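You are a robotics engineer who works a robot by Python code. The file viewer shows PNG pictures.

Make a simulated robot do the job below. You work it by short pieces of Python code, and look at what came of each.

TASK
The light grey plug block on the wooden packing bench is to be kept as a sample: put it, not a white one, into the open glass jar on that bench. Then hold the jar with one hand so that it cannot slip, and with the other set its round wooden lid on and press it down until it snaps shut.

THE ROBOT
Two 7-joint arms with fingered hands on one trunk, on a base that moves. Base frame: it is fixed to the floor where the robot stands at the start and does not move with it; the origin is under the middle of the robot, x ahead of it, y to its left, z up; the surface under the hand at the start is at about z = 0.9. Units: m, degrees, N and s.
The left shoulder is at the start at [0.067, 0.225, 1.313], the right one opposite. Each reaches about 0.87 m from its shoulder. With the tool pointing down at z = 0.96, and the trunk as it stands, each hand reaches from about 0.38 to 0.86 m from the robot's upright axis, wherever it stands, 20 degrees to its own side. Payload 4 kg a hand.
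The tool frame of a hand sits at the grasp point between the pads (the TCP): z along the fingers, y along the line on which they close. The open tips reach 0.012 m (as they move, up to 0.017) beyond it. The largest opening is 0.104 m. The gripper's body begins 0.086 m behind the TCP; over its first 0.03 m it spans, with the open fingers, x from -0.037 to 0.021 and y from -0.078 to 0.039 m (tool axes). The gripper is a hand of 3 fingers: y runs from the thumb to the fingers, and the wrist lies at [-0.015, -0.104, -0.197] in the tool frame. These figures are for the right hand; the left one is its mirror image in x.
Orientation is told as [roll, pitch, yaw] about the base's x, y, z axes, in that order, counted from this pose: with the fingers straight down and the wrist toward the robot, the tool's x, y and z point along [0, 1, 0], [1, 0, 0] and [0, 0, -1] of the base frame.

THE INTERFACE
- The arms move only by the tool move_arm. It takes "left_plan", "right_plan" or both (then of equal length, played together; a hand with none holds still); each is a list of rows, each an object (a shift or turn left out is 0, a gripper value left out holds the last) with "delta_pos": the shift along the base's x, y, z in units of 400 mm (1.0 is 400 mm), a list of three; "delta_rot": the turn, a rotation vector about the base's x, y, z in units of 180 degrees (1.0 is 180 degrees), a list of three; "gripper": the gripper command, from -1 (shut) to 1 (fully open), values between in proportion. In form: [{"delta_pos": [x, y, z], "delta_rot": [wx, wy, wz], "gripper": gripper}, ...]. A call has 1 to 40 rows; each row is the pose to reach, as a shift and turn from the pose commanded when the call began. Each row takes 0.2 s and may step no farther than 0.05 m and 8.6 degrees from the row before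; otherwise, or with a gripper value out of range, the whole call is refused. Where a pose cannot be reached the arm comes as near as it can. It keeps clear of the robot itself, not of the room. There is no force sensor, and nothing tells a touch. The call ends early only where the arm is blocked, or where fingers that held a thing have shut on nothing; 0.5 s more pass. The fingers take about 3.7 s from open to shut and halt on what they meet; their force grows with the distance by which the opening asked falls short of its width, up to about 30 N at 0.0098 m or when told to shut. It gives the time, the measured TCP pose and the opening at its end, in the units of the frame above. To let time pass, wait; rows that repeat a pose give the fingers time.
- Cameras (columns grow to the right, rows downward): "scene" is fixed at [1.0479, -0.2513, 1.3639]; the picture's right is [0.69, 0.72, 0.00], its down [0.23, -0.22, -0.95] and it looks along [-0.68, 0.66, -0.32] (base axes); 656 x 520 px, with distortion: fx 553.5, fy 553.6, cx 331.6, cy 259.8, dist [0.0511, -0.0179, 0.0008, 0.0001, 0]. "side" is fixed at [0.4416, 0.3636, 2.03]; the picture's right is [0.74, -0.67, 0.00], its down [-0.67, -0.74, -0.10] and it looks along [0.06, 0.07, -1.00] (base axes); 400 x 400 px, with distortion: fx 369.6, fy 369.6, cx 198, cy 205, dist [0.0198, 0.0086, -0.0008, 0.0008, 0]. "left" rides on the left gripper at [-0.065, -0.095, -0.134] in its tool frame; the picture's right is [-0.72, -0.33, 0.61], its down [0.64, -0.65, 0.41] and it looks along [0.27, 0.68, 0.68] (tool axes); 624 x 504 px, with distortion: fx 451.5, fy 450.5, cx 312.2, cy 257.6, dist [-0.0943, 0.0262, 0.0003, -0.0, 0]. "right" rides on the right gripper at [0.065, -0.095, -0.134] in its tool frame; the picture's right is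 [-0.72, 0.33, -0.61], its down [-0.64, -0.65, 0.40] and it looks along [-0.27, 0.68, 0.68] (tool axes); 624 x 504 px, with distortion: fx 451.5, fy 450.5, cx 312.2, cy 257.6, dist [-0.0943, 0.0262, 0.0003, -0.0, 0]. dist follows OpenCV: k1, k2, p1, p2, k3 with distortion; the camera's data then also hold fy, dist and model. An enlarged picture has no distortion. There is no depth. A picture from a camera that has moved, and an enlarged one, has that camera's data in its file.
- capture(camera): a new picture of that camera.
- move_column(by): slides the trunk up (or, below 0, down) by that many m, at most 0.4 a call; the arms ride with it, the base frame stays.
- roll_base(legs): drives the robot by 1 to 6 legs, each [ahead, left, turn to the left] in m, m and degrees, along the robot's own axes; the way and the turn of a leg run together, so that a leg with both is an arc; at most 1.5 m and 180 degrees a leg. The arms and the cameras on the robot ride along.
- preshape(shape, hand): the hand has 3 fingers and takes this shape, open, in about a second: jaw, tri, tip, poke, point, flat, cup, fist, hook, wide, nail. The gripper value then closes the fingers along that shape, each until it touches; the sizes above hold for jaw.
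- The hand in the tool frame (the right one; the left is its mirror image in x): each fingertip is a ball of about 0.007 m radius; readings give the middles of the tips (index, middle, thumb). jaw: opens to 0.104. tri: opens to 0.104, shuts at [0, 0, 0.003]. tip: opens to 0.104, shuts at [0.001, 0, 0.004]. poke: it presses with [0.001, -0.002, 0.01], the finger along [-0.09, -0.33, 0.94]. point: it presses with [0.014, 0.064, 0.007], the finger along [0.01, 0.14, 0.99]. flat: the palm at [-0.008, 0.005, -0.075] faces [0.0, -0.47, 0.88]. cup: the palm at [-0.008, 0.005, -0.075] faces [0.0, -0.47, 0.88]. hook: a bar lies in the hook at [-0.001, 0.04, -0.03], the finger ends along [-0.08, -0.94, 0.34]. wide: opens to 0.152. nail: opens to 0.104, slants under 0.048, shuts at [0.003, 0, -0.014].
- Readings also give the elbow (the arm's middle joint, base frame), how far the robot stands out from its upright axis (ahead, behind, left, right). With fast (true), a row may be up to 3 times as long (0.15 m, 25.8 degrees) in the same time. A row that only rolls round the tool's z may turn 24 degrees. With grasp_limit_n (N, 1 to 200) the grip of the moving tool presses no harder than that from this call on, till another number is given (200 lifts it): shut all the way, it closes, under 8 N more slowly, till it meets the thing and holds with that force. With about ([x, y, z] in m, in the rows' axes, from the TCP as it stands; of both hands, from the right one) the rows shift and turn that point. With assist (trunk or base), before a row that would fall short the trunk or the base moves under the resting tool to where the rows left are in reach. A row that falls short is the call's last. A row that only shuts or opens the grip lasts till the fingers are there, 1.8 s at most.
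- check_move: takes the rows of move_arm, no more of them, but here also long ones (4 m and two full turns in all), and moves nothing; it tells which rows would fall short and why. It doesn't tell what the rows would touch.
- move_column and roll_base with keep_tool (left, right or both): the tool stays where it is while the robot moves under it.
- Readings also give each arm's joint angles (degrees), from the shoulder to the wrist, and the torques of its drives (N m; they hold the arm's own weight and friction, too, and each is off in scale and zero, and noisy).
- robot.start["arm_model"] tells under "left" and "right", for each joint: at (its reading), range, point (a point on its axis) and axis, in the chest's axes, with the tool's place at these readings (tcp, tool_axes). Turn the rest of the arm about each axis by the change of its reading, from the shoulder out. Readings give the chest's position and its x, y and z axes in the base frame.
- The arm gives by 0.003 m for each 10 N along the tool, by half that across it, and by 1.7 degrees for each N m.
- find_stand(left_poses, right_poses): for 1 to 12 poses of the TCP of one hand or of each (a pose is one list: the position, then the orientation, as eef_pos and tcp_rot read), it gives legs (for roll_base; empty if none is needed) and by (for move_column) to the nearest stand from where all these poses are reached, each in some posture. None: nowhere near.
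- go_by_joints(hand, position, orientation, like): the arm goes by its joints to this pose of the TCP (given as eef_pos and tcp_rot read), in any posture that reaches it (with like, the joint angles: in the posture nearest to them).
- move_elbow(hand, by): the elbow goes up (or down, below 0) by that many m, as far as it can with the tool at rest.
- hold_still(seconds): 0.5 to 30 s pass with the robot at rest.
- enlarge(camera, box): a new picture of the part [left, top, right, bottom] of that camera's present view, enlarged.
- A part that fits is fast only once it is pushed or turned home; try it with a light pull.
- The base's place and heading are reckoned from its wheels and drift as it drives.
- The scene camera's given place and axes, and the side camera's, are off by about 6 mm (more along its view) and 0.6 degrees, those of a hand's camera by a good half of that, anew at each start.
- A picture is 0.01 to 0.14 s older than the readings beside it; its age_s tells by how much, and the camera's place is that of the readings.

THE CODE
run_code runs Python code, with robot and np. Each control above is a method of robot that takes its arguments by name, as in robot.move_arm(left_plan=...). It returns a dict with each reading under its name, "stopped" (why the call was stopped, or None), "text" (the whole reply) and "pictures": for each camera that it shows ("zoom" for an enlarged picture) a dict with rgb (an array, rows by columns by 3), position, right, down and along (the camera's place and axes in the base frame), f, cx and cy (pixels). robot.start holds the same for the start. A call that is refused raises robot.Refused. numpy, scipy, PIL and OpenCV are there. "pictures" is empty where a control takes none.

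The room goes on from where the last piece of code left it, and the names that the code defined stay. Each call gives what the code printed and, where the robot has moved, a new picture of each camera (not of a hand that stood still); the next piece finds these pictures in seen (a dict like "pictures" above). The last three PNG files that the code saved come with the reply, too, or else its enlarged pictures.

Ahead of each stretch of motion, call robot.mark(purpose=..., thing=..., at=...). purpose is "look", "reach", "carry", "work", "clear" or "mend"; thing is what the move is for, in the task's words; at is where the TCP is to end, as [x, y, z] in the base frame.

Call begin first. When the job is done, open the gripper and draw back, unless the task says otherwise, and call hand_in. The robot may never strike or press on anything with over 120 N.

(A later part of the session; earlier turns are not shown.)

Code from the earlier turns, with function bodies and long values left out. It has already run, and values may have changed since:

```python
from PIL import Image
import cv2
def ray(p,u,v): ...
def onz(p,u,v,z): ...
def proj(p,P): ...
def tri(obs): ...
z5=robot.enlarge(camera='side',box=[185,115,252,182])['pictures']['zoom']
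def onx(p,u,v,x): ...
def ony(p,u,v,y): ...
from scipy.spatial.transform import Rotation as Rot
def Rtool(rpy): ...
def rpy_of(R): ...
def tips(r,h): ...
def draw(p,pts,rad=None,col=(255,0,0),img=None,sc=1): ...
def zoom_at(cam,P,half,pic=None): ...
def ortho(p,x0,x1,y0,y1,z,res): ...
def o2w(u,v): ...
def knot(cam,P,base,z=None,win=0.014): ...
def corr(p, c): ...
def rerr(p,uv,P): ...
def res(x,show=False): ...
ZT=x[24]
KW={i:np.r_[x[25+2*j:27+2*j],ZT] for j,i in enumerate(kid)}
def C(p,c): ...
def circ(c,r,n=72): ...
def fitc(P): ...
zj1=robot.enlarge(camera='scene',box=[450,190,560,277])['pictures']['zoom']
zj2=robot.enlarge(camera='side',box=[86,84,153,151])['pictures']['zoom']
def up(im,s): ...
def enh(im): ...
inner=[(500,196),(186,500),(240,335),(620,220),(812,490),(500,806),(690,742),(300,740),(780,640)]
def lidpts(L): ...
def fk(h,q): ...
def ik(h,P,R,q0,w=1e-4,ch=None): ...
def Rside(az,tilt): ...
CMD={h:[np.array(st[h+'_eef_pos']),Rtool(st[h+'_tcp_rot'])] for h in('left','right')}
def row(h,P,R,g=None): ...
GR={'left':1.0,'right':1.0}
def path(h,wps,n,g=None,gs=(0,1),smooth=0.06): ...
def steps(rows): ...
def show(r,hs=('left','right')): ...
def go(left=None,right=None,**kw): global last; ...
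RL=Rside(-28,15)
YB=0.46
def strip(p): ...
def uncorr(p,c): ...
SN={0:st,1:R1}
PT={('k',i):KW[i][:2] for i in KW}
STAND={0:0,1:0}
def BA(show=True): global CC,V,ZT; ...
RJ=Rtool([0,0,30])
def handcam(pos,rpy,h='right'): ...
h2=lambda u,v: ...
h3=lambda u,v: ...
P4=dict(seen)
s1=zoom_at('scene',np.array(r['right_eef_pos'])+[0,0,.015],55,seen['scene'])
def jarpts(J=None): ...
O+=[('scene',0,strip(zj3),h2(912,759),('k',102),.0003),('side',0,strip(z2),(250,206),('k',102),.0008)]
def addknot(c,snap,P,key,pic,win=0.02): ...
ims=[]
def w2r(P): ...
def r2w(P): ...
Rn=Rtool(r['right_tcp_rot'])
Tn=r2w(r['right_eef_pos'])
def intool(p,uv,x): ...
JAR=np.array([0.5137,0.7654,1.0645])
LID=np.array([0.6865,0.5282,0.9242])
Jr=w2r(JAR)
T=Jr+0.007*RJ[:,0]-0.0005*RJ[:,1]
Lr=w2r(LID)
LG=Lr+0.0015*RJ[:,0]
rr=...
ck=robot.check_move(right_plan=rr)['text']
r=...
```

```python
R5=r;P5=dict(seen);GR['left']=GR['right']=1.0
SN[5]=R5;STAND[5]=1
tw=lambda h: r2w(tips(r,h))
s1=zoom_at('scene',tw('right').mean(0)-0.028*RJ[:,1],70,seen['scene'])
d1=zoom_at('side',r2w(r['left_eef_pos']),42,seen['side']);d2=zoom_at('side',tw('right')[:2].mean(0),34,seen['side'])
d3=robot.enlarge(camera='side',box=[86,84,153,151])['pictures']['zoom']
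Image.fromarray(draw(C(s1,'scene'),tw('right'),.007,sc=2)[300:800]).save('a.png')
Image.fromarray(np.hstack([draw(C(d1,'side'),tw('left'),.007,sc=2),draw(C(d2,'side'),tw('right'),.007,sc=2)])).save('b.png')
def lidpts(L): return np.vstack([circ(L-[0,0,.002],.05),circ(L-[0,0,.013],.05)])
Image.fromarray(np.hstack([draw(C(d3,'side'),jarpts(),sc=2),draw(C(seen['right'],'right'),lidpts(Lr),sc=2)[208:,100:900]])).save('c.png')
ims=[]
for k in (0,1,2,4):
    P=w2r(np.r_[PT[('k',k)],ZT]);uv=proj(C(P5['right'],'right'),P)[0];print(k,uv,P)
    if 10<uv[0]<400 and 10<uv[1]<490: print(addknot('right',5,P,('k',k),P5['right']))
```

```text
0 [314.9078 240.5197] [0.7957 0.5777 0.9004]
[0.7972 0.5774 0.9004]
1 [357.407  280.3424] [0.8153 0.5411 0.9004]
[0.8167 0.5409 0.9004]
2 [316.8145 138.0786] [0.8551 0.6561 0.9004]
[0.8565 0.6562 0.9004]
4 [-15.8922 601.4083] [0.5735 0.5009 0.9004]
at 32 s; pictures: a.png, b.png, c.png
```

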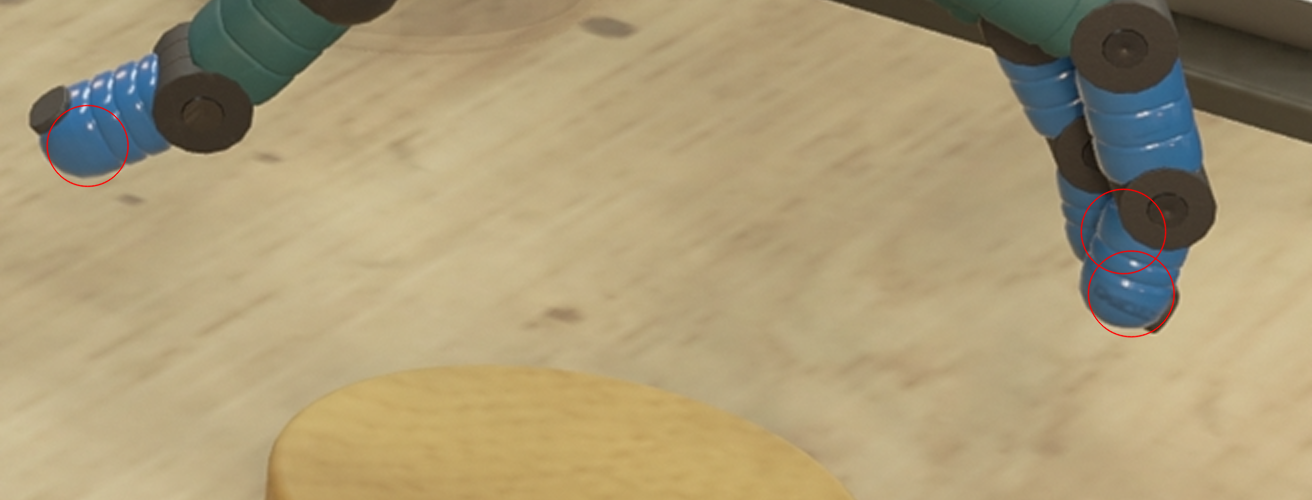

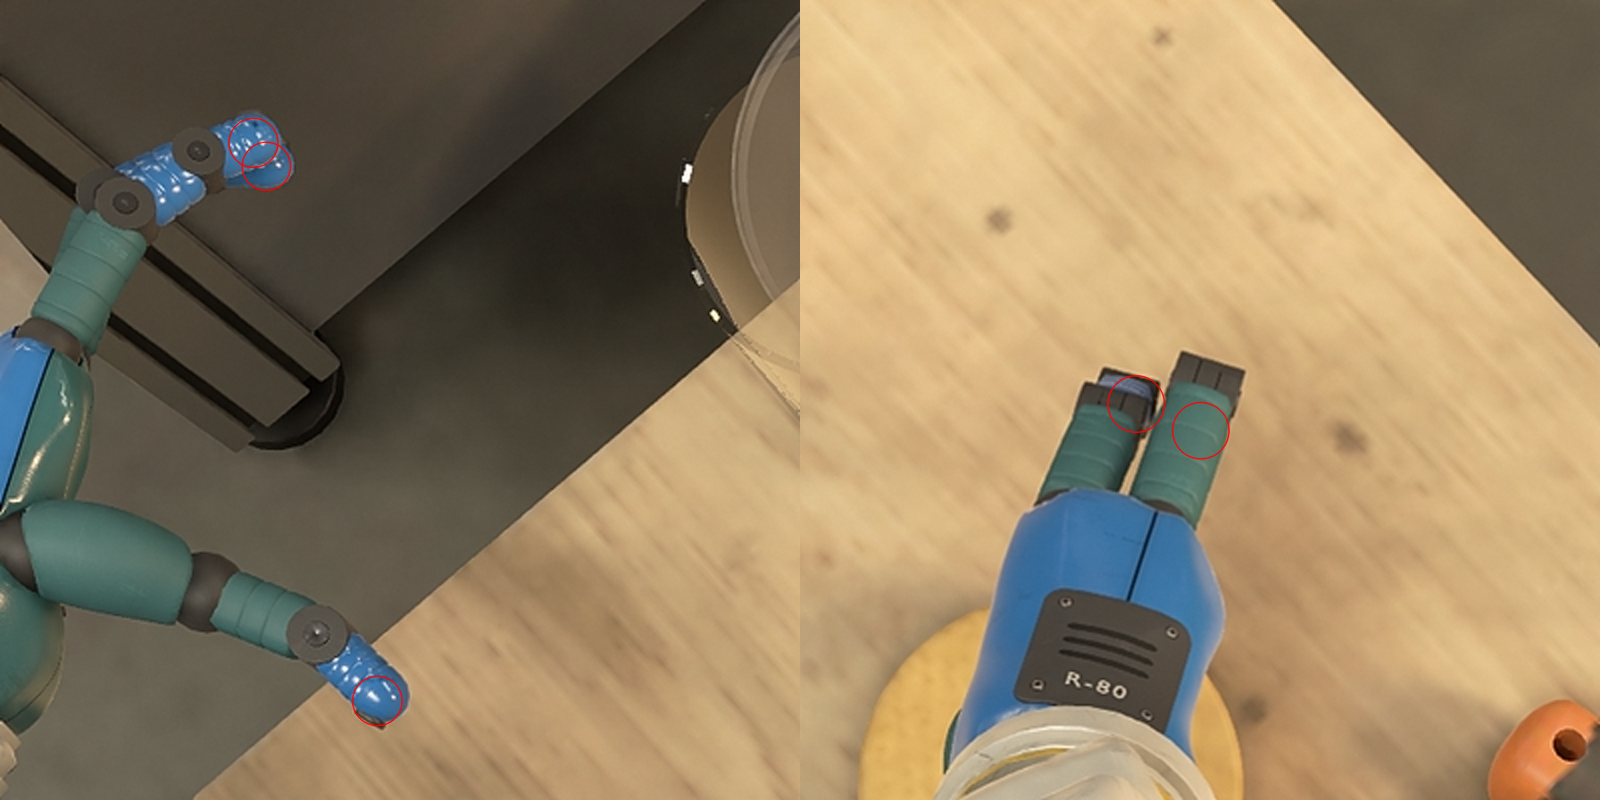

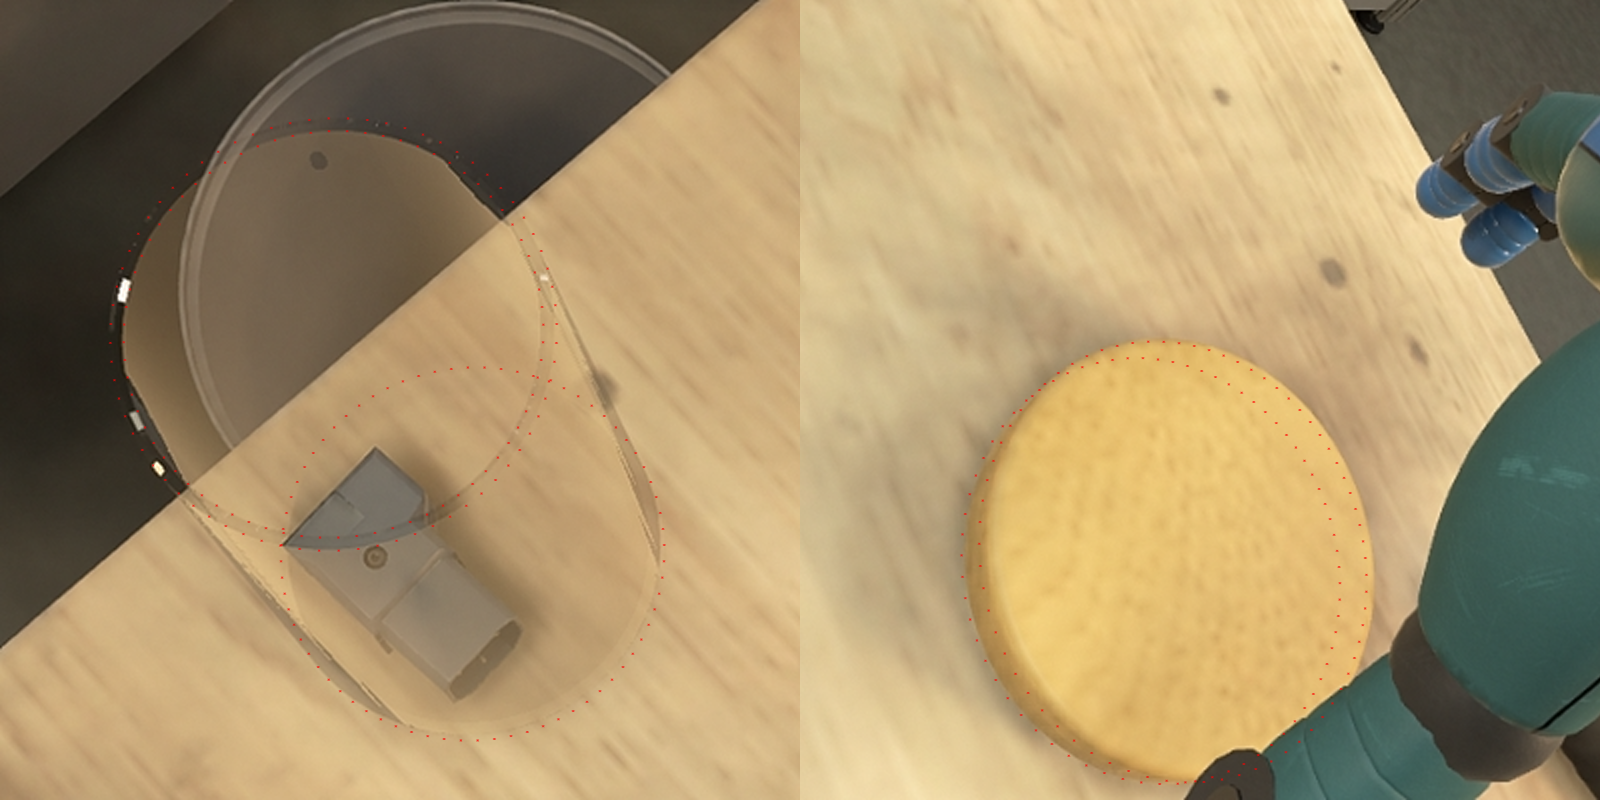

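```python
O+=[('side',5,strip(d1),h2(382,696),('t','left',2),.0007),('side',5,strip(d1),h2(253,136),('t','left',0),.0007),('side',5,strip(d1),h2(267,163),('t','left',1),.0008),
('scene',5,strip(s1),h2(84,436),('t','right',2),.0008),('scene',5,strip(s1),h2(1126,583),('t','right',1),.0008)]
BA(False)
print(fitc([onz(C(zj2,'side'),*h3(u,v),1.0645) for u,v in inner]),fitc([onz(C(z5,'side'),u,v,0.922) for u,v in [(101,190),(198,95),(296,188),(130,122),(267,121)]]))
Jr=w2r(JAR);Lr=w2r(LID);print(Jr,Lr)
zh=np.array([np.cos(np.radians(-28)),np.sin(np.radians(-28)),0])
JG=Jr-0.007*zh+0.001*RL[:,1];JG[2]=0.988
ll=path('left',[(JG,RL)],10,g=0.62,gs=(0.4,1.0))
ck=robot.check_move(left_plan=ll)['text'];print(steps(ll),ck)
if 'every row is in reach' in ck:
    robot.mark(purpose='reach',thing='glass jar',at=JG.tolist())
    r=go(left=ll)
    d3=robot.enlarge(camera='side',box=[66,74,166,174])['pictures']['zoom']
    Image.fromarray(draw(C(d3,'side'),np.vstack([jarpts(),circ([JAR[0],JAR[1],.993],.05)]),sc=2.5)).save('a.png')
```

```text
scene [ 0.0024  0.0034 -0.006 ] [0.0011 0.4411 0.1347]
side [0.0016 0.0024 0.0019] [0.2825 0.3016 0.2177]
left [0.0028 0.0007 0.0026] [-0.2364  0.0655  0.0987]
right [-0.0011 -0.0016  0.0004] [ 0.1189 -0.3581  0.279 ]
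zt 0.9000487551765926 cost 37.04047659007564 base [-0.0013  0.0017] 0.30314038169615204
(array([0.5136, 0.7657]), np.float64(0.04697965135108467), np.float64(0.00035724172733429815)) (array([0.6868, 0.5284]), np.float64(0.0499666964446909), np.float64(0.0004191217304687425))
[0.5166 0.761  1.0645] [0.6881 0.5229 0.9242]
(np.float64(0.020348004378951127), np.float64(0.04921389586329476)) every row is in reach
left fingertips at the last pose, as now bent (base frame): [[0.538, 0.842, 0.997], [0.536, 0.843, 0.981], [0.458, 0.697, 0.991]]
t 35.6 stopped None base [0.0031, 0.4576, -0.4] chest [0.0043, 0.459, 1.3114]
left pos [0.5104, 0.7636, 0.9895] cmd [0.5109 0.7652 0.988 ] rot [-74.9, -0.1, 62.2] cmd [-75.   0.  62.] gap 0.1241 
  tips [[-0.006, 0.0682, -0.0025], [0.0109, 0.0683, -0.0025], [-0.0009, -0.0695, -0.0036]] 
  q [-22.1, -1.2, 9.3, 120.0, 15.5, -21.5, 68.4] tau [2.29, 2.01, 0.45, 6.75, 0.09, 1.07, 0.16] elbow [-0.0222, 0.6791, 1.006]
at 36 s; pictures: scene, left, side, a.png
```

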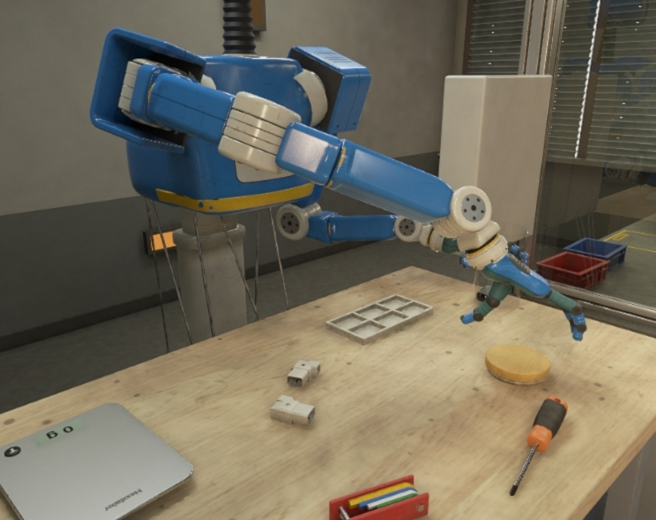

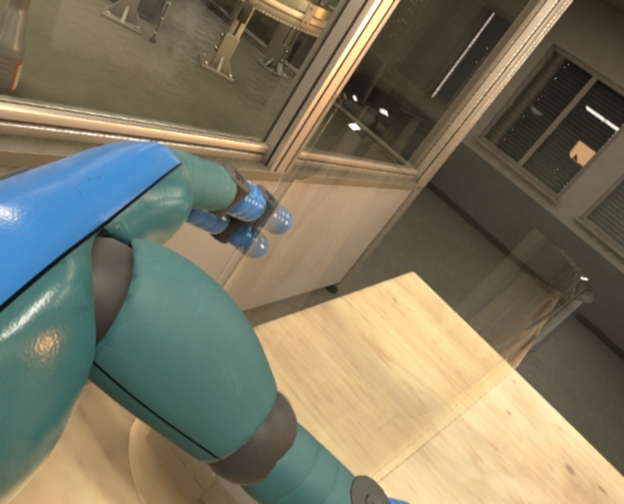

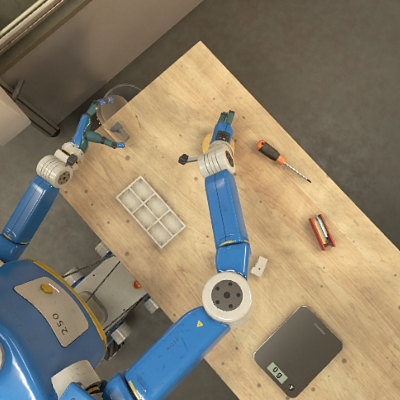

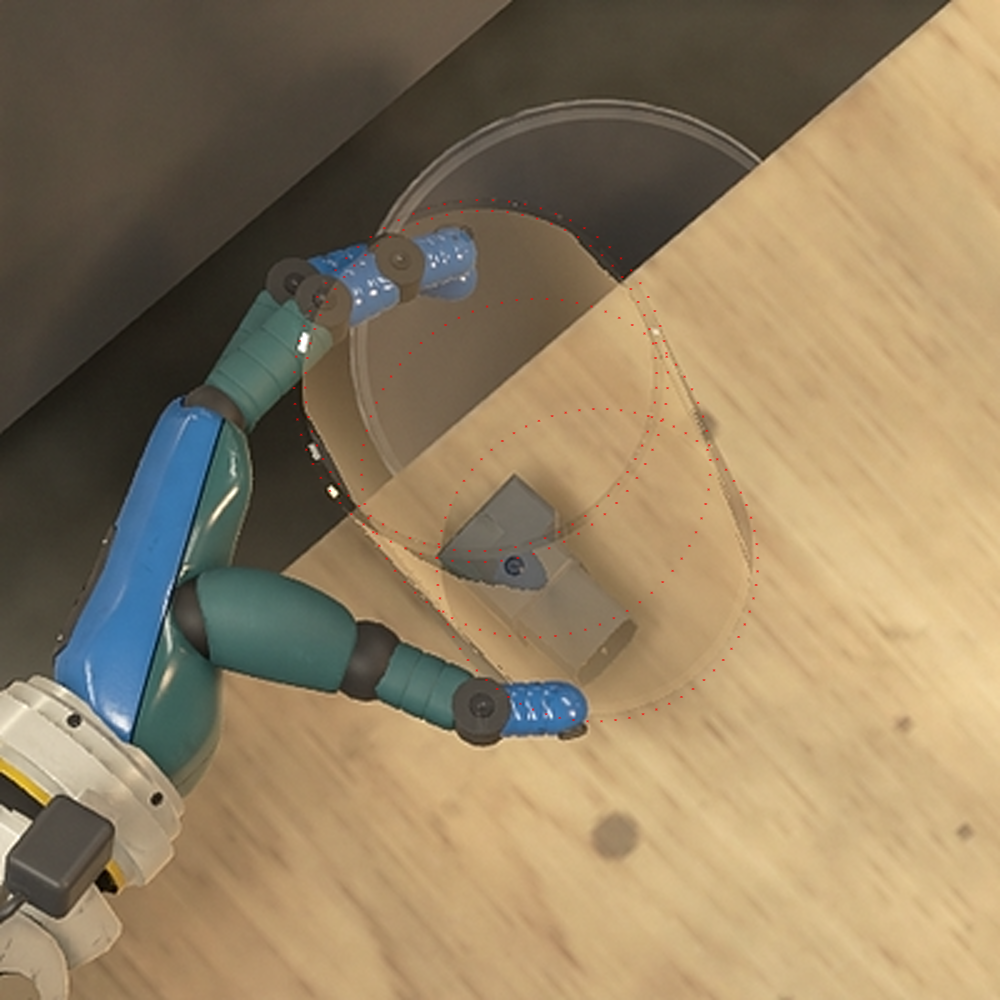

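```python
JG=JG+0.003*zh
r=go(left=[row('left',JG,RL,0.52),row('left',JG,RL,-1)],grasp_limit_n=14)
d3=robot.enlarge(camera='side',box=[66,74,166,174])['pictures']['zoom']
Image.fromarray(draw(C(d3,'side'),np.vstack([jarpts(),circ([JAR[0],JAR[1],.993],.05)]),sc=2.5)).save('a.png')
if not r['stopped'] and 0.092<r['left_finger_gap']<0.112:
    LG=Lr+0.0015*RJ[:,0]+0.001*RJ[:,1];LG[2]=0.9198
    robot.mark(purpose='reach',thing='round wooden lid',at=LG.tolist())
    r=go(right=path('right',[(LG,RJ)],5,g=0.52))
    s1=zoom_at('scene',LID,55,robot.capture(camera='scene')['pictures']['scene'])
    Image.fromarray(draw(C(s1,'scene'),r2w(tips(r,'right')),.007,sc=2)).save('b.png')
```

```text
t 38.3 stopped None base [0.0031, 0.4576, -0.4] chest [0.002, 0.46, 1.3107]
left pos [0.5112, 0.7623, 0.9889] cmd [0.5135 0.7638 0.988 ] rot [-74.9, -0.2, 62.2] cmd [-75.   0.  62.] gap 0.0931 
  tips [[-0.0064, 0.0541, 0.0039], [0.01, 0.0524, 0.004], [-0.0007, -0.057, 0.0016]] 
  q [-21.7, -1.5, 9.3, 119.8, 15.3, -21.6, 68.3] tau [3.51, 0.78, -0.42, 6.48, -0.05, 0.63, 0.05] elbow [-0.019, 0.6771, 1.0016]
t 39.8 stopped None base [0.0031, 0.4576, -0.4] chest [0.0019, 0.4601, 1.3107]
right pos [0.6848, 0.5251, 0.921] cmd [0.6883 0.5247 0.9198] rot [0.1, -0.1, 30.0] cmd [ 0.  0. 30.] gap 0.1232 
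  tips [[0.0064, 0.0632, -0.0005], [-0.0113, 0.0652, 0.0], [0.0002, -0.0699, -0.0042]] 
  q [78.2, 17.4, -95.4, 55.8, -113.0, 32.7, -138.4] tau [18.76, 4.63, 5.65, -0.06, -0.22, -0.55, 0.27] elbow [0.4014, 0.2443, 1.2556]
at 40 s; pictures: scene, right, left, side, a.png, b.png
```

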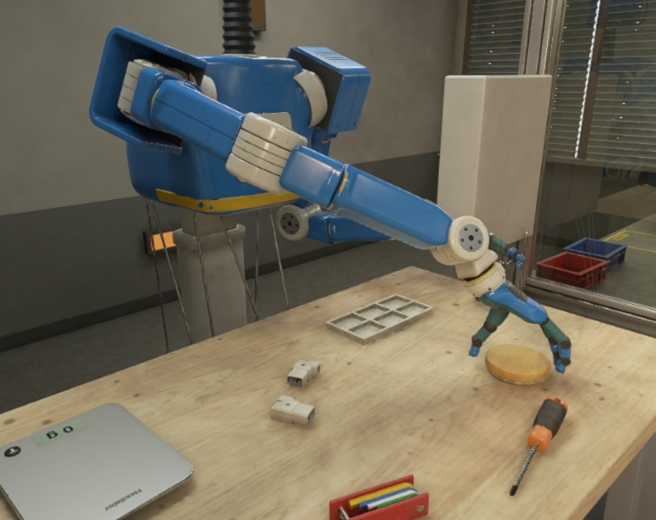

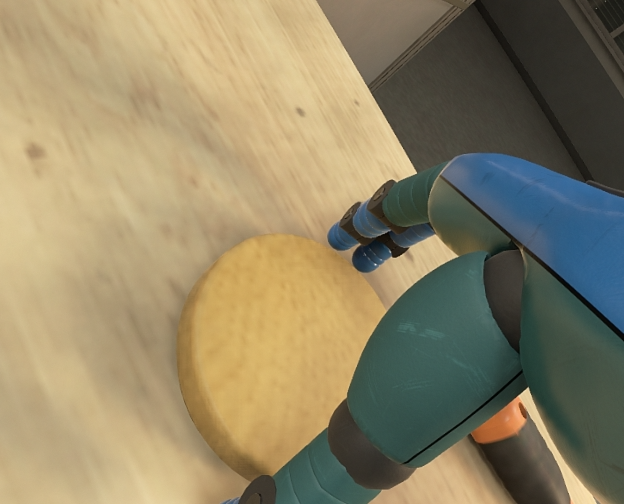

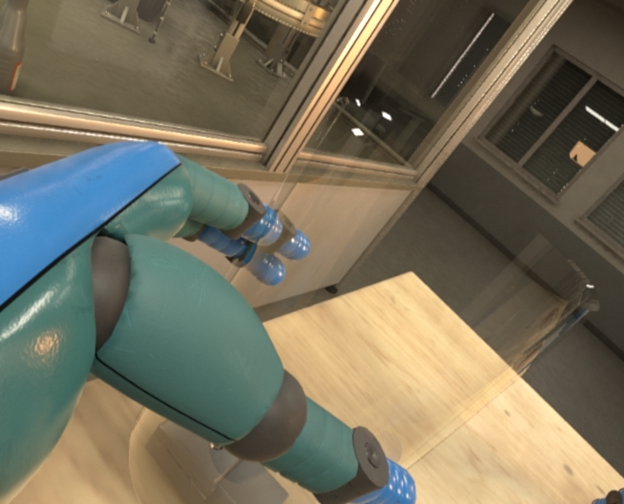

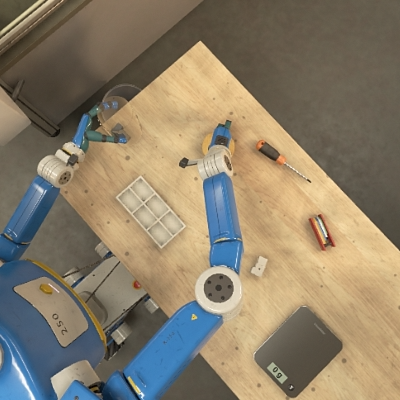

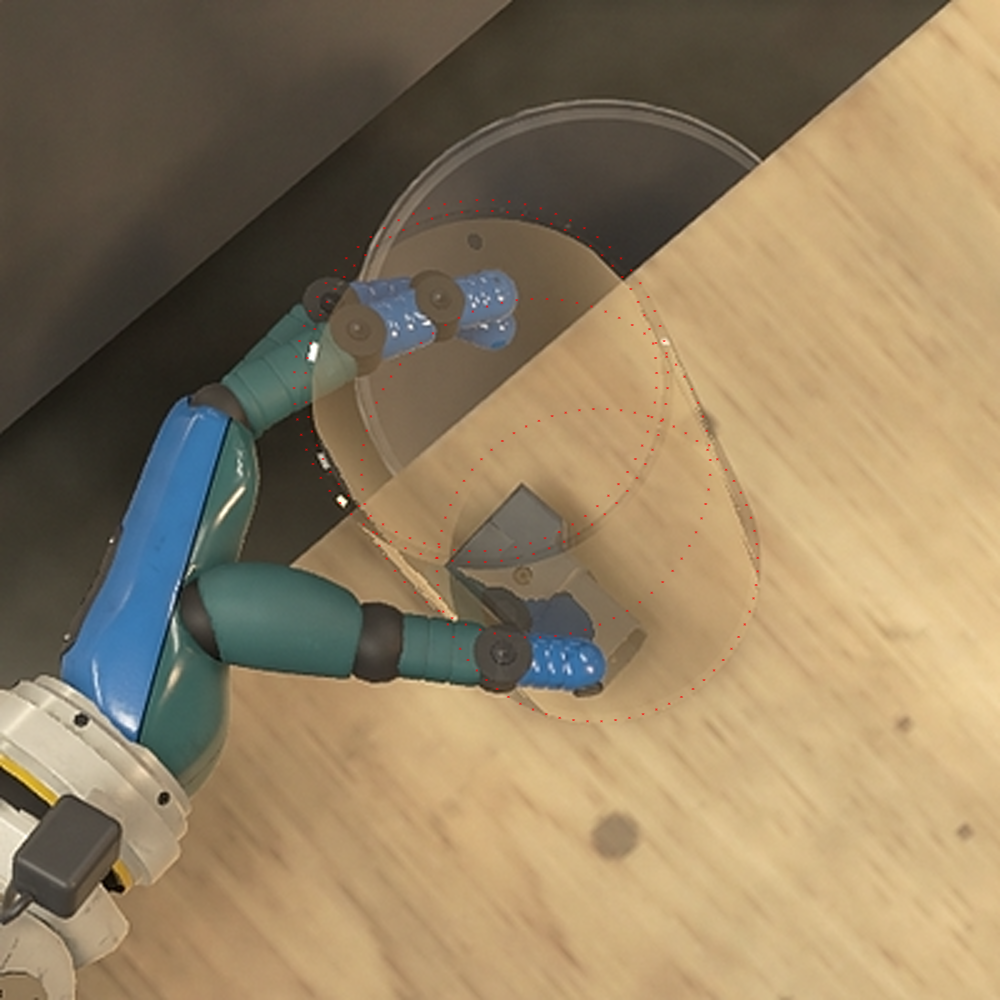

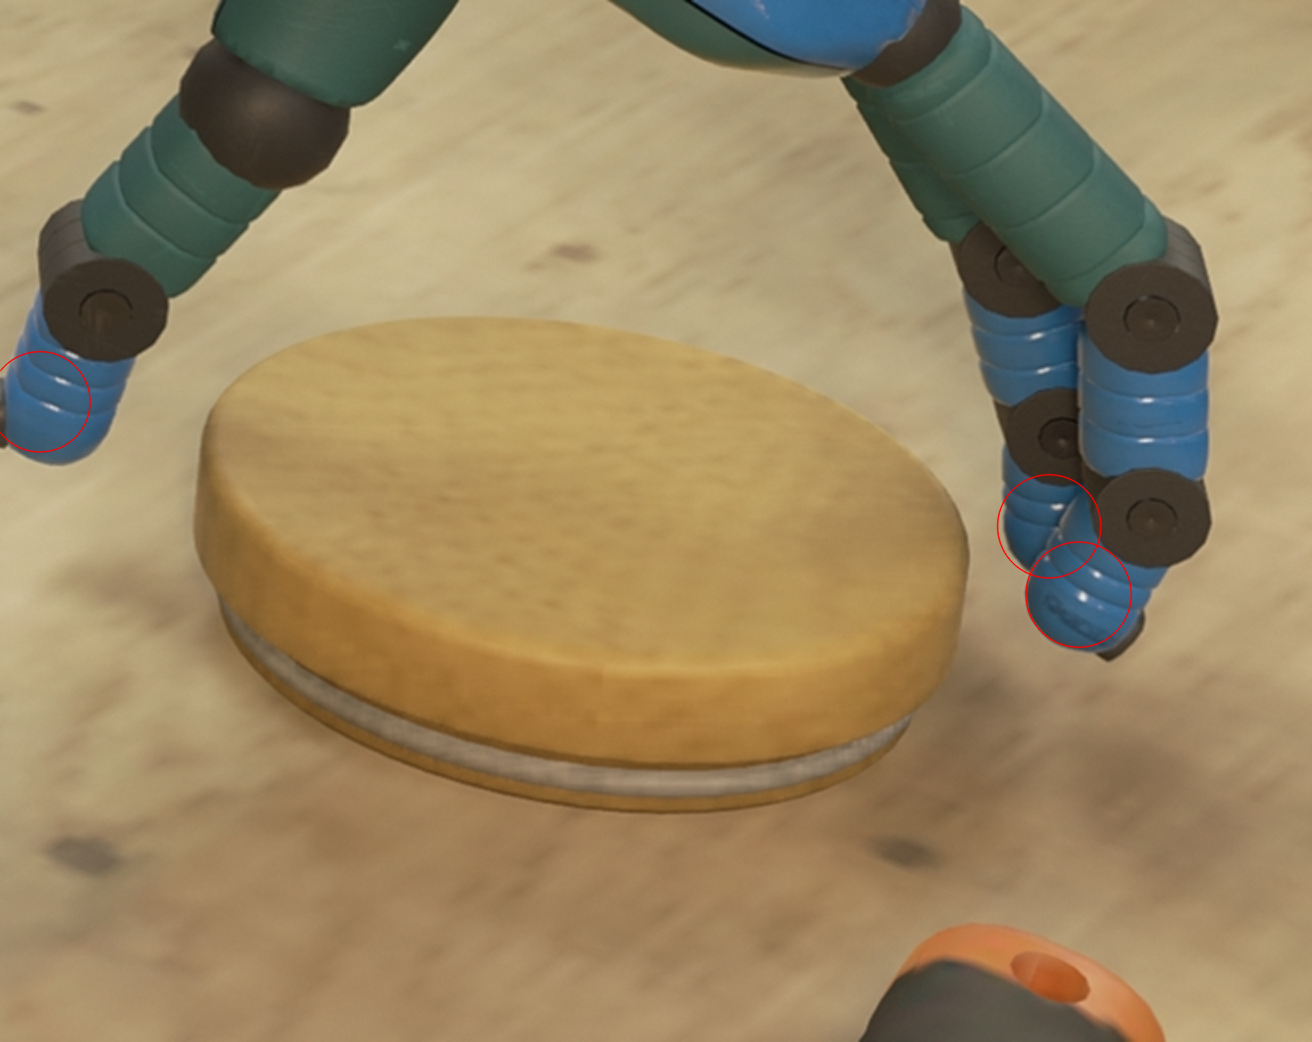

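```python
LG2=LG+np.array([0.0032,-0.0002,-0.001])
r=go(right=[row('right',LG2,RJ,0.46),row('right',LG2,RJ,-1)],grasp_limit_n=10)
show(r,['left'])
s1=zoom_at('scene',LID,55,seen['scene']);g1=robot.capture(camera='right')['pictures']['right']
Image.fromarray(draw(C(s1,'scene'),lidpts(LID),sc=2)).save('b.png')
```

```text
t 42.0 stopped None base [0.0031, 0.4576, -0.4] chest [0.0021, 0.4601, 1.3107]
right pos [0.6897, 0.5226, 0.9198] cmd [0.6915 0.5245 0.9188] rot [0.0, 0.0, 30.0] cmd [ 0.  0. 30.] gap 0.0915 
  tips [[0.0058, 0.054, 0.0037], [-0.0111, 0.053, 0.0048], [0.0004, -0.0556, 0.0022]] 
  q [78.0, 16.8, -95.2, 54.2, -111.7, 32.5, -140.2] tau [18.28, 3.99, 5.77, -0.84, -0.15, -0.62, 0.13] elbow [0.402, 0.2489, 1.2514]
t 42.0 stopped None base [0.0031, 0.4576, -0.4] chest [0.0021, 0.4601, 1.3107]
left pos [0.5116, 0.7621, 0.9888] cmd [0.5135 0.7638 0.988 ] rot [-74.9, -0.1, 62.2] cmd [-75.   0.  62.] gap 0.092 
  tips [[-0.0064, 0.0541, 0.0039], [0.01, 0.0524, 0.004], [0.0005, -0.0561, 0.0023]] 
  q [-21.6, -1.7, 9.3, 119.8, 15.1, -21.7, 68.3] tau [2.49, 1.62, -0.62, 6.44, 0.0, 0.67, 0.04] elbow [-0.019, 0.6756, 1.006]
at 42 s; pictures: scene, right, side, b.png
```

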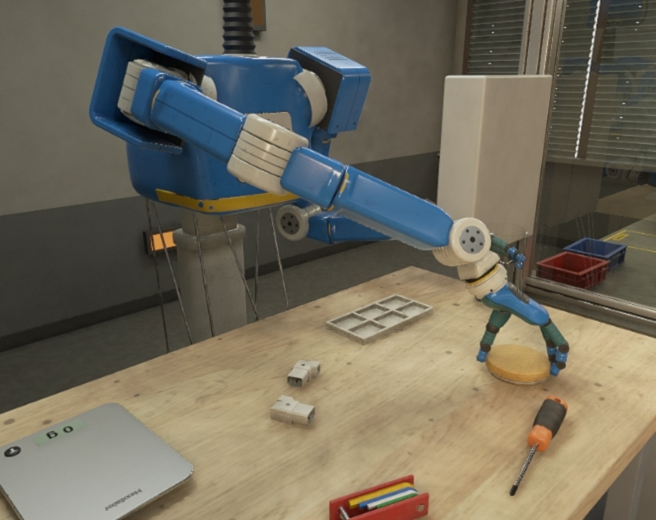

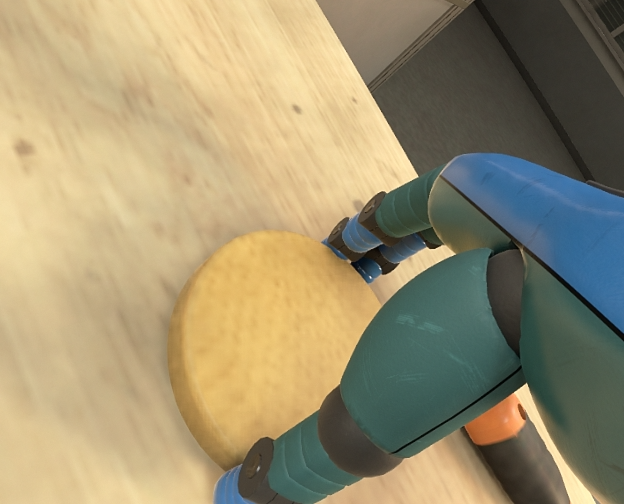

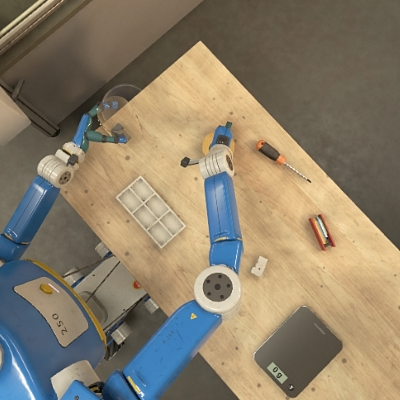

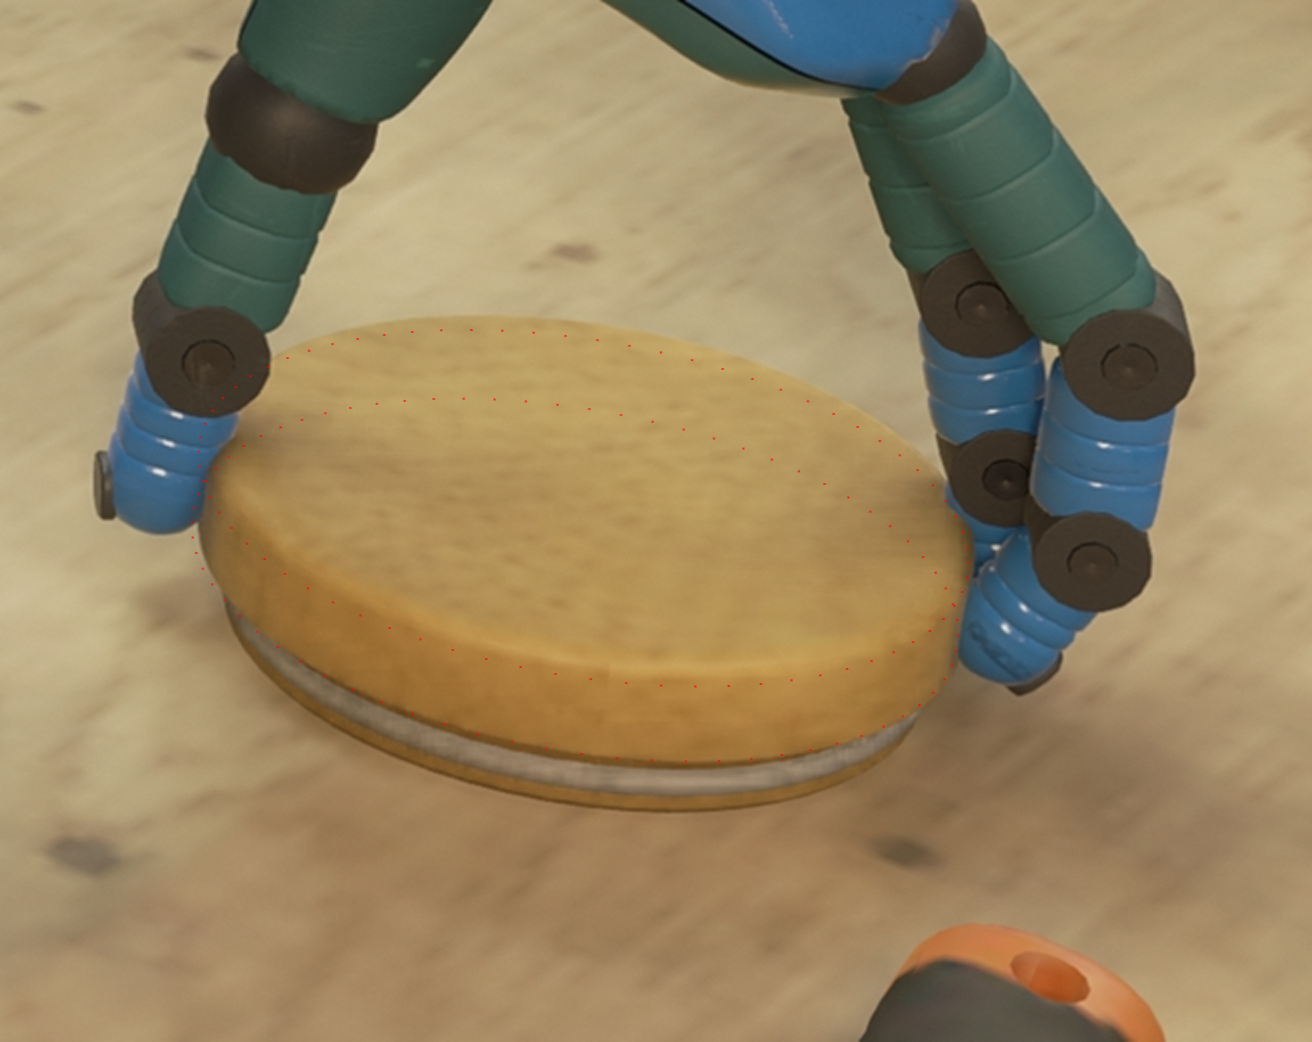

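```python
RG=r
robot.mark(purpose='carry',thing='round wooden lid',at=[0.517,0.758,1.08])
r=go(right=path('right',[(LG2+[0,0,.04],RJ)],5))
g2=robot.capture(camera='right')['pictures']['right']
Image.fromarray(np.hstack([g1['rgb'],g2['rgb'],cv2.absdiff(g1['rgb'],g2['rgb'])*3])).save('a.png')
zj4=robot.enlarge(camera='side',box=[86,84,153,151])['pictures']['zoom']
Image.fromarray(up(enh(zj4['rgb']),3)).save('b.png')
s1=zoom_at('scene',LID+[0,0,.04],55,seen['scene'])
Image.fromarray(draw(C(s1,'scene'),lidpts(LID+[0.0008,0.0004,.04]),sc=2)).save('c.png')
```

```text
t 44.0 stopped None base [0.0031, 0.4576, -0.4] chest [0.0019, 0.4597, 1.3107]
right pos [0.6897, 0.5229, 0.9596] cmd [0.6915 0.5245 0.9588] rot [0.0, -0.1, 30.0] cmd [ 0.  0. 30.] gap 0.0918 
  tips [[0.0058, 0.054, 0.0037], [-0.0112, 0.0525, 0.0034], [0.0001, -0.0568, 0.0026]] 
  q [81.5, 20.4, -94.2, 59.9, -110.8, 35.6, -138.8] tau [18.72, 4.25, 6.71, -0.36, -0.1, -0.72, 0.18] elbow [0.4094, 0.2348, 1.2798]
at 44 s; pictures: scene, right, side, a.png, b.png, c.png
```

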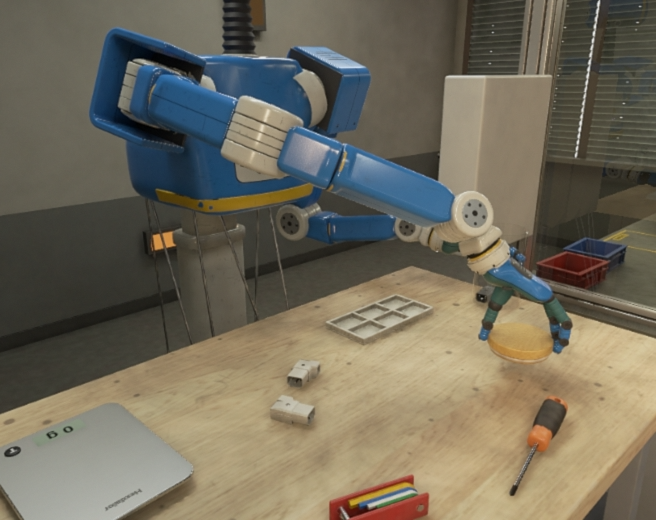

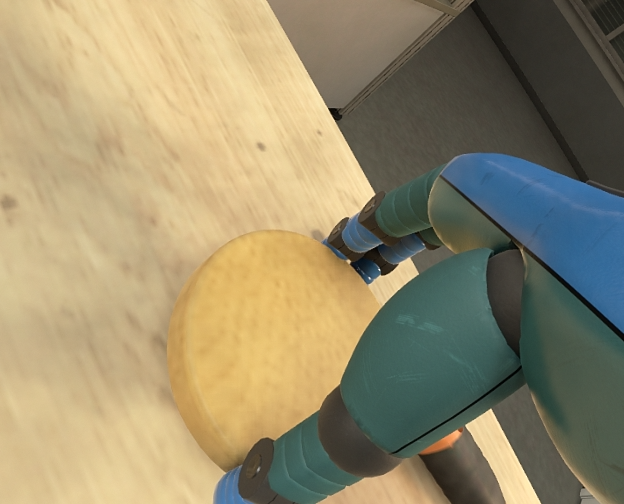

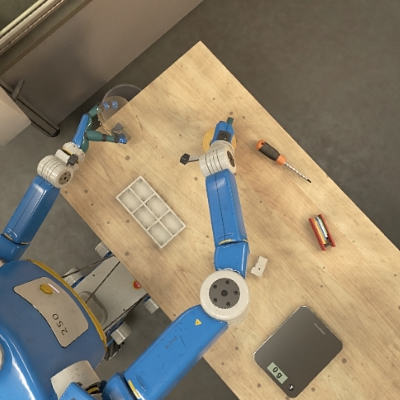

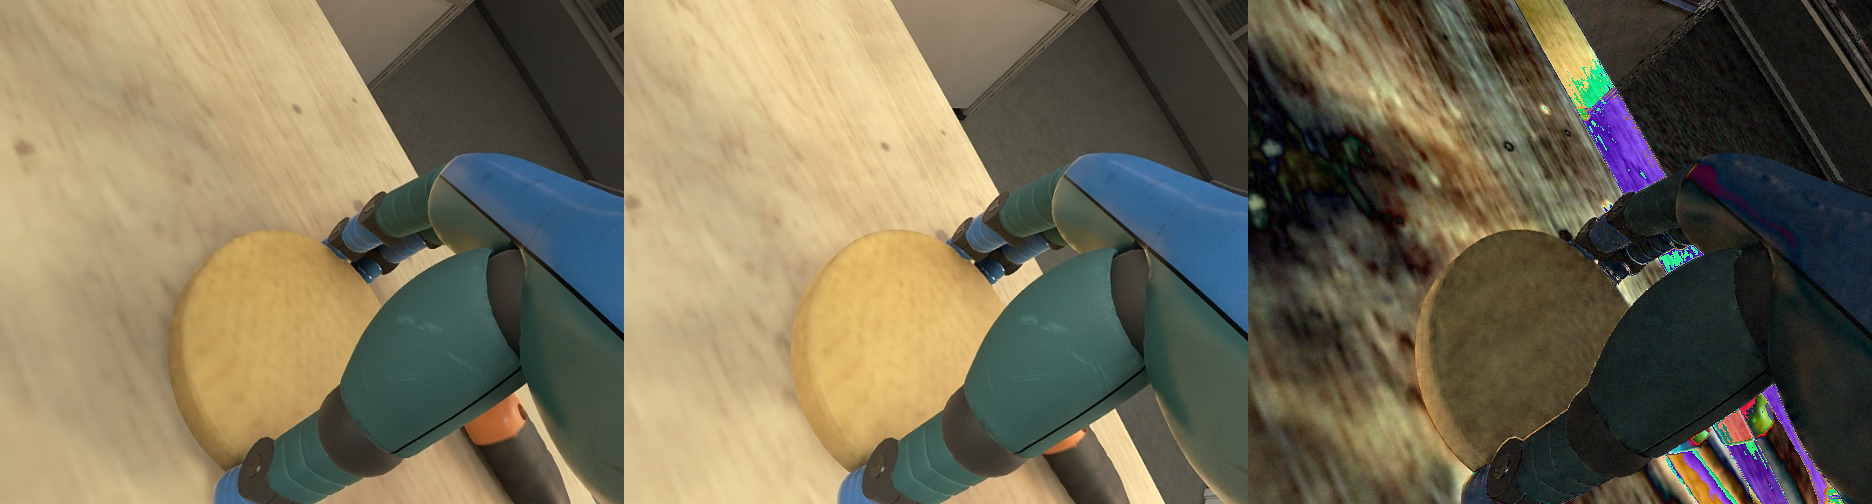

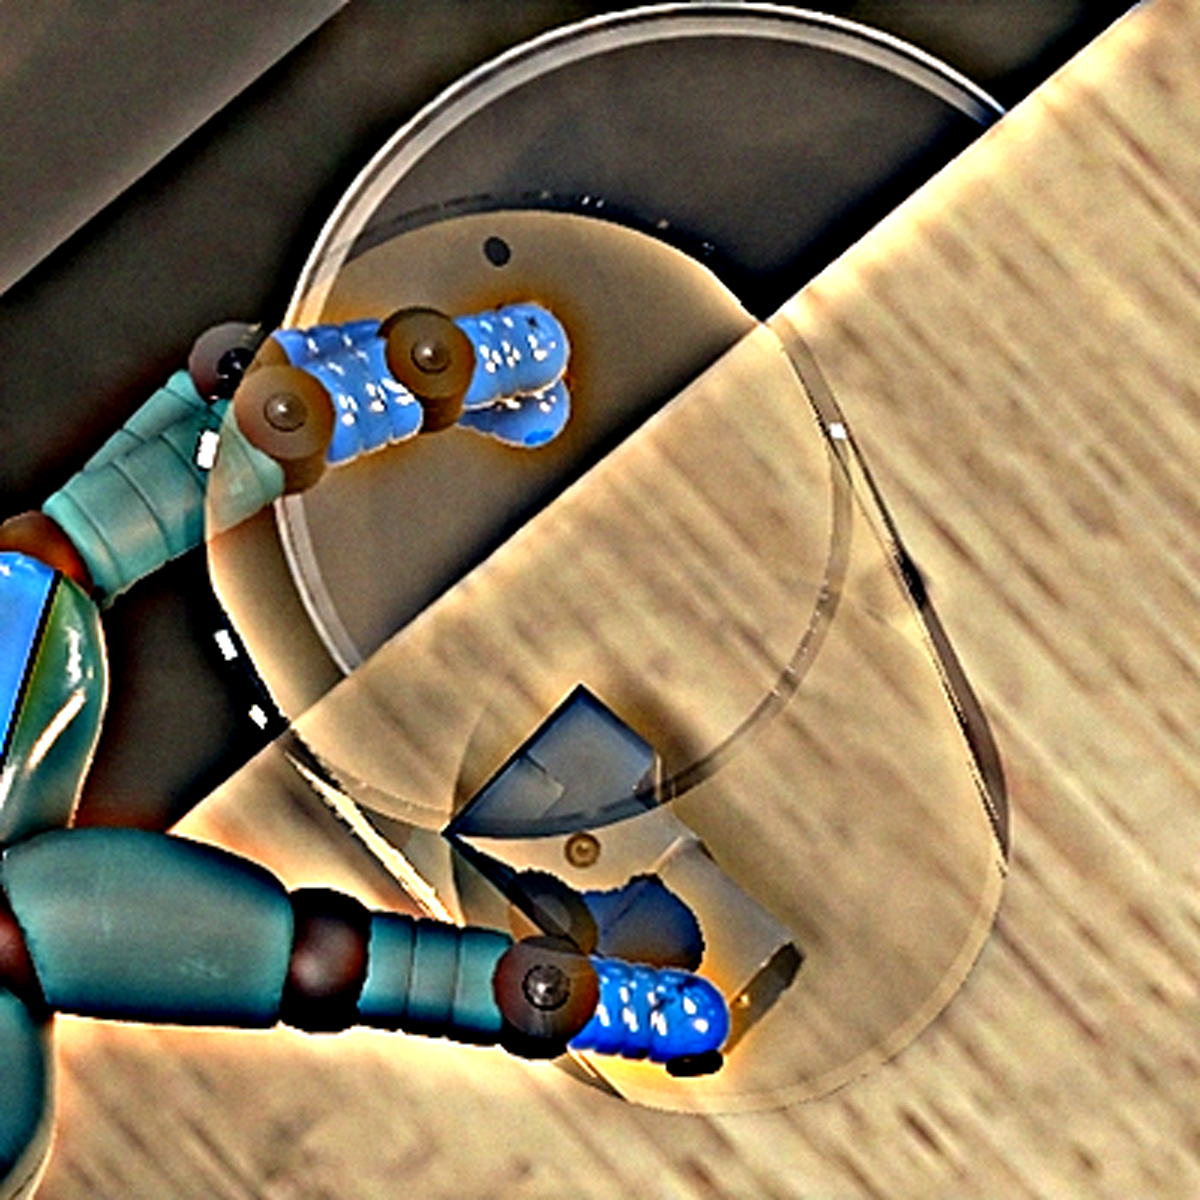

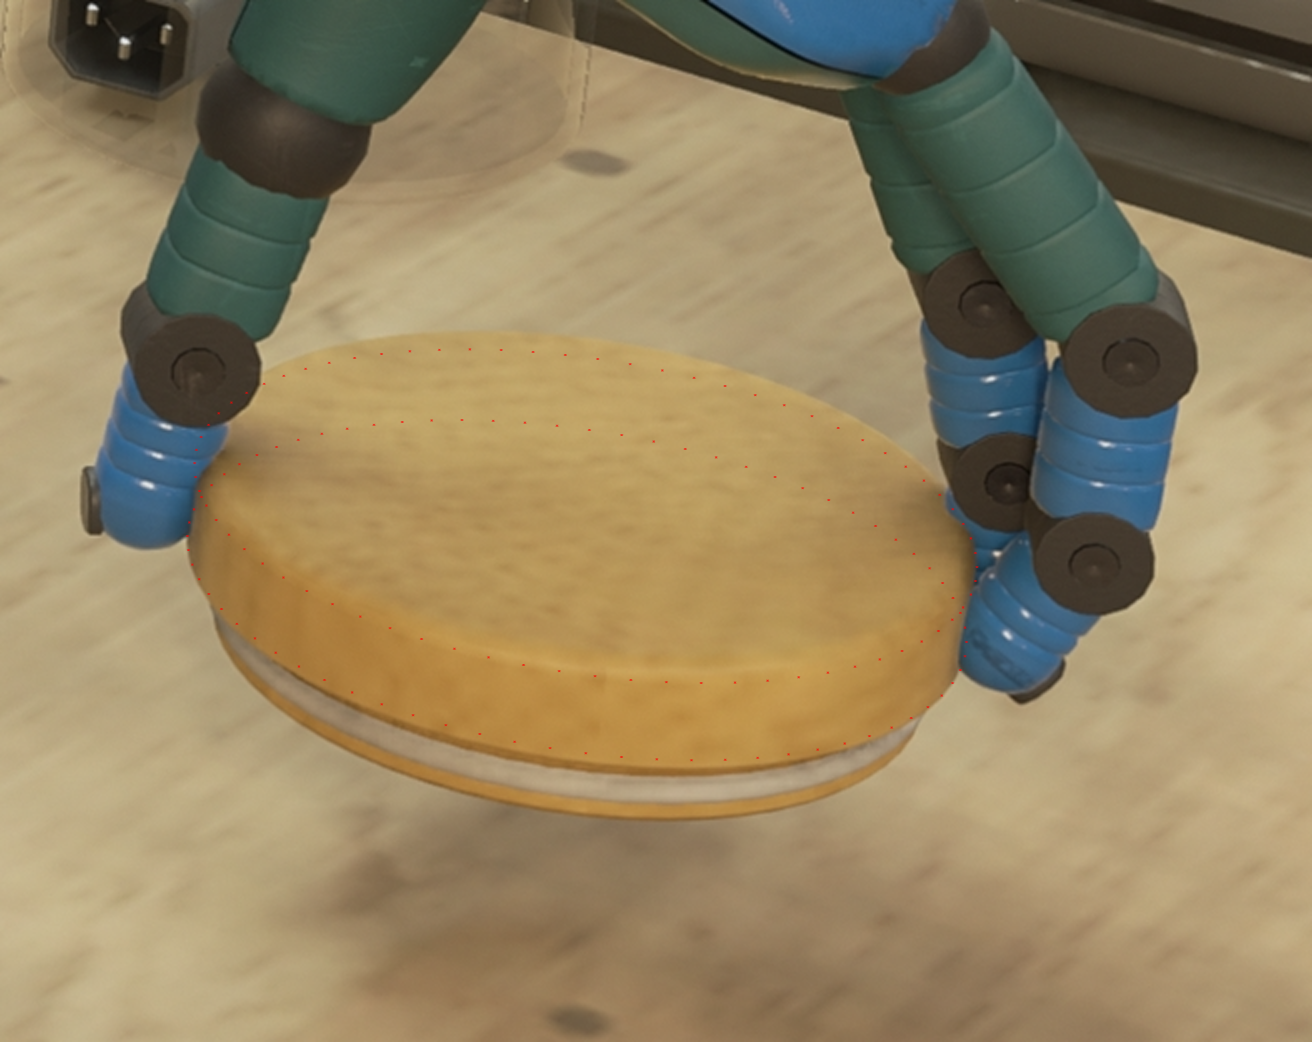

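```python
dJ=onz(C(zj4,'side'),*h3(499+20.5,501+14),1.0645)-onz(C(zj4,'side'),*h3(499,501),1.0645)
JAR0=np.array([0.5136,0.7657,1.0642]);JAR=JAR0+dJ;Jr=w2r(JAR);print(dJ,JAR,Jr)
TL=Jr+[0.0026,0.0005,0];TL[2]=1.095
rr=path('right',[(LG2+[-0.02,0.03,0.13],RJ),(TL+[0.075,-0.10,0.022],RJ),(TL+[0.008,-0.01,0.018],RJ),(TL,RJ)],17,smooth=0.05)
print(steps(rr));pp=np.array([x['delta_pos'] for x in rr])*.4+CMD['right'][0];print(np.c_[np.linalg.norm((pp-Jr)[:,:2],axis=1),pp[:,2]-0.0195-1.0645].T)
ck=robot.check_move(right_plan=rr)['text'];print(ck)
if 'every row is in reach' in ck:
    r=go(right=rr);show(r,['left'])
    s1=robot.enlarge(camera='scene',box=[450,180,560,267])['pictures']['zoom']
    d1=robot.enlarge(camera='side',box=[86,84,153,151])['pictures']['zoom']
    g3=robot.enlarge(camera='right',box=[80,215,400,504])['pictures']['zoom']
    l1=robot.capture(camera='left')['pictures']['left']
    Image.fromarray(up(s1['rgb'],2)).save('a.png');Image.fromarray(up(g3['rgb'],2)).save('b.png');Image.fromarray(np.hstack([up(d1['rgb'],2),up(l1['rgb'],2)[:800,400:]])).save('c.png')
```

```text
[ 0.0008 -0.0037  0.    ] [0.5144 0.762  1.0642] [0.5173 0.7576 1.0642]
(np.float64(0.029532064423944137), np.float64(9.51110627431983e-16))
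[[ 0.2897  0.2858  0.2794  0.2703  0.2578  0.2384  0.2132  0.1871  0.161
   0.1345  0.1064  0.077   0.0476  0.0249  0.0112  0.0043  0.0026]
 [-0.122  -0.1123 -0.0962 -0.0736 -0.0476 -0.0277 -0.0131  0.0007  0.0145
   0.0266  0.0316  0.0312  0.03    0.0264  0.0193  0.0132  0.011 ]]
every row is in reach
right fingertips at the last pose, as now bent (base frame): [[0.561, 0.789, 1.092], [0.569, 0.774, 1.092], [0.469, 0.729, 1.093]]
t 48.5 stopped None base [0.0031, 0.4576, -0.4] chest [0.0031, 0.4608, 1.3133]
right pos [0.5186, 0.7576, 1.0947] cmd [0.5199 0.7581 1.095 ] rot [0.1, -0.1, 30.0] cmd [ 0.  0. 30.] gap 0.0918 
  tips [[0.0058, 0.054, 0.0037], [-0.0099, 0.0519, 0.0043], [-0.0003, -0.0578, 0.0017]] 
  q [103.4, -0.9, -88.0, 67.0, -111.9, 58.0, -110.2] tau [15.1, 7.84, 7.06, -1.21, -0.52, -0.26, 0.29] elbow [0.3781, 0.3834, 1.3669]
t 48.5 stopped None base [0.0031, 0.4576, -0.4] chest [0.0031, 0.4608, 1.3133]
left pos [0.5129, 0.7627, 0.9884] cmd [0.5135 0.7638 0.988 ] rot [-74.8, -0.1, 62.2] cmd [-75.   0.  62.] gap 0.0921 
  tips [[-0.006, 0.054, 0.0041], [0.0114, 0.0523, 0.0048], [-0.0004, -0.0562, 0.0009]] 
  q [-21.6, -1.8, 9.3, 119.8, 15.0, -21.8, 68.2] tau [2.01, 1.78, -0.1, 6.19, 0.05, 0.8, 0.12] elbow [-0.0173, 0.6755, 1.0038]
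at 48 s; pictures: scene, right, side, a.png, b.png, c.png
```

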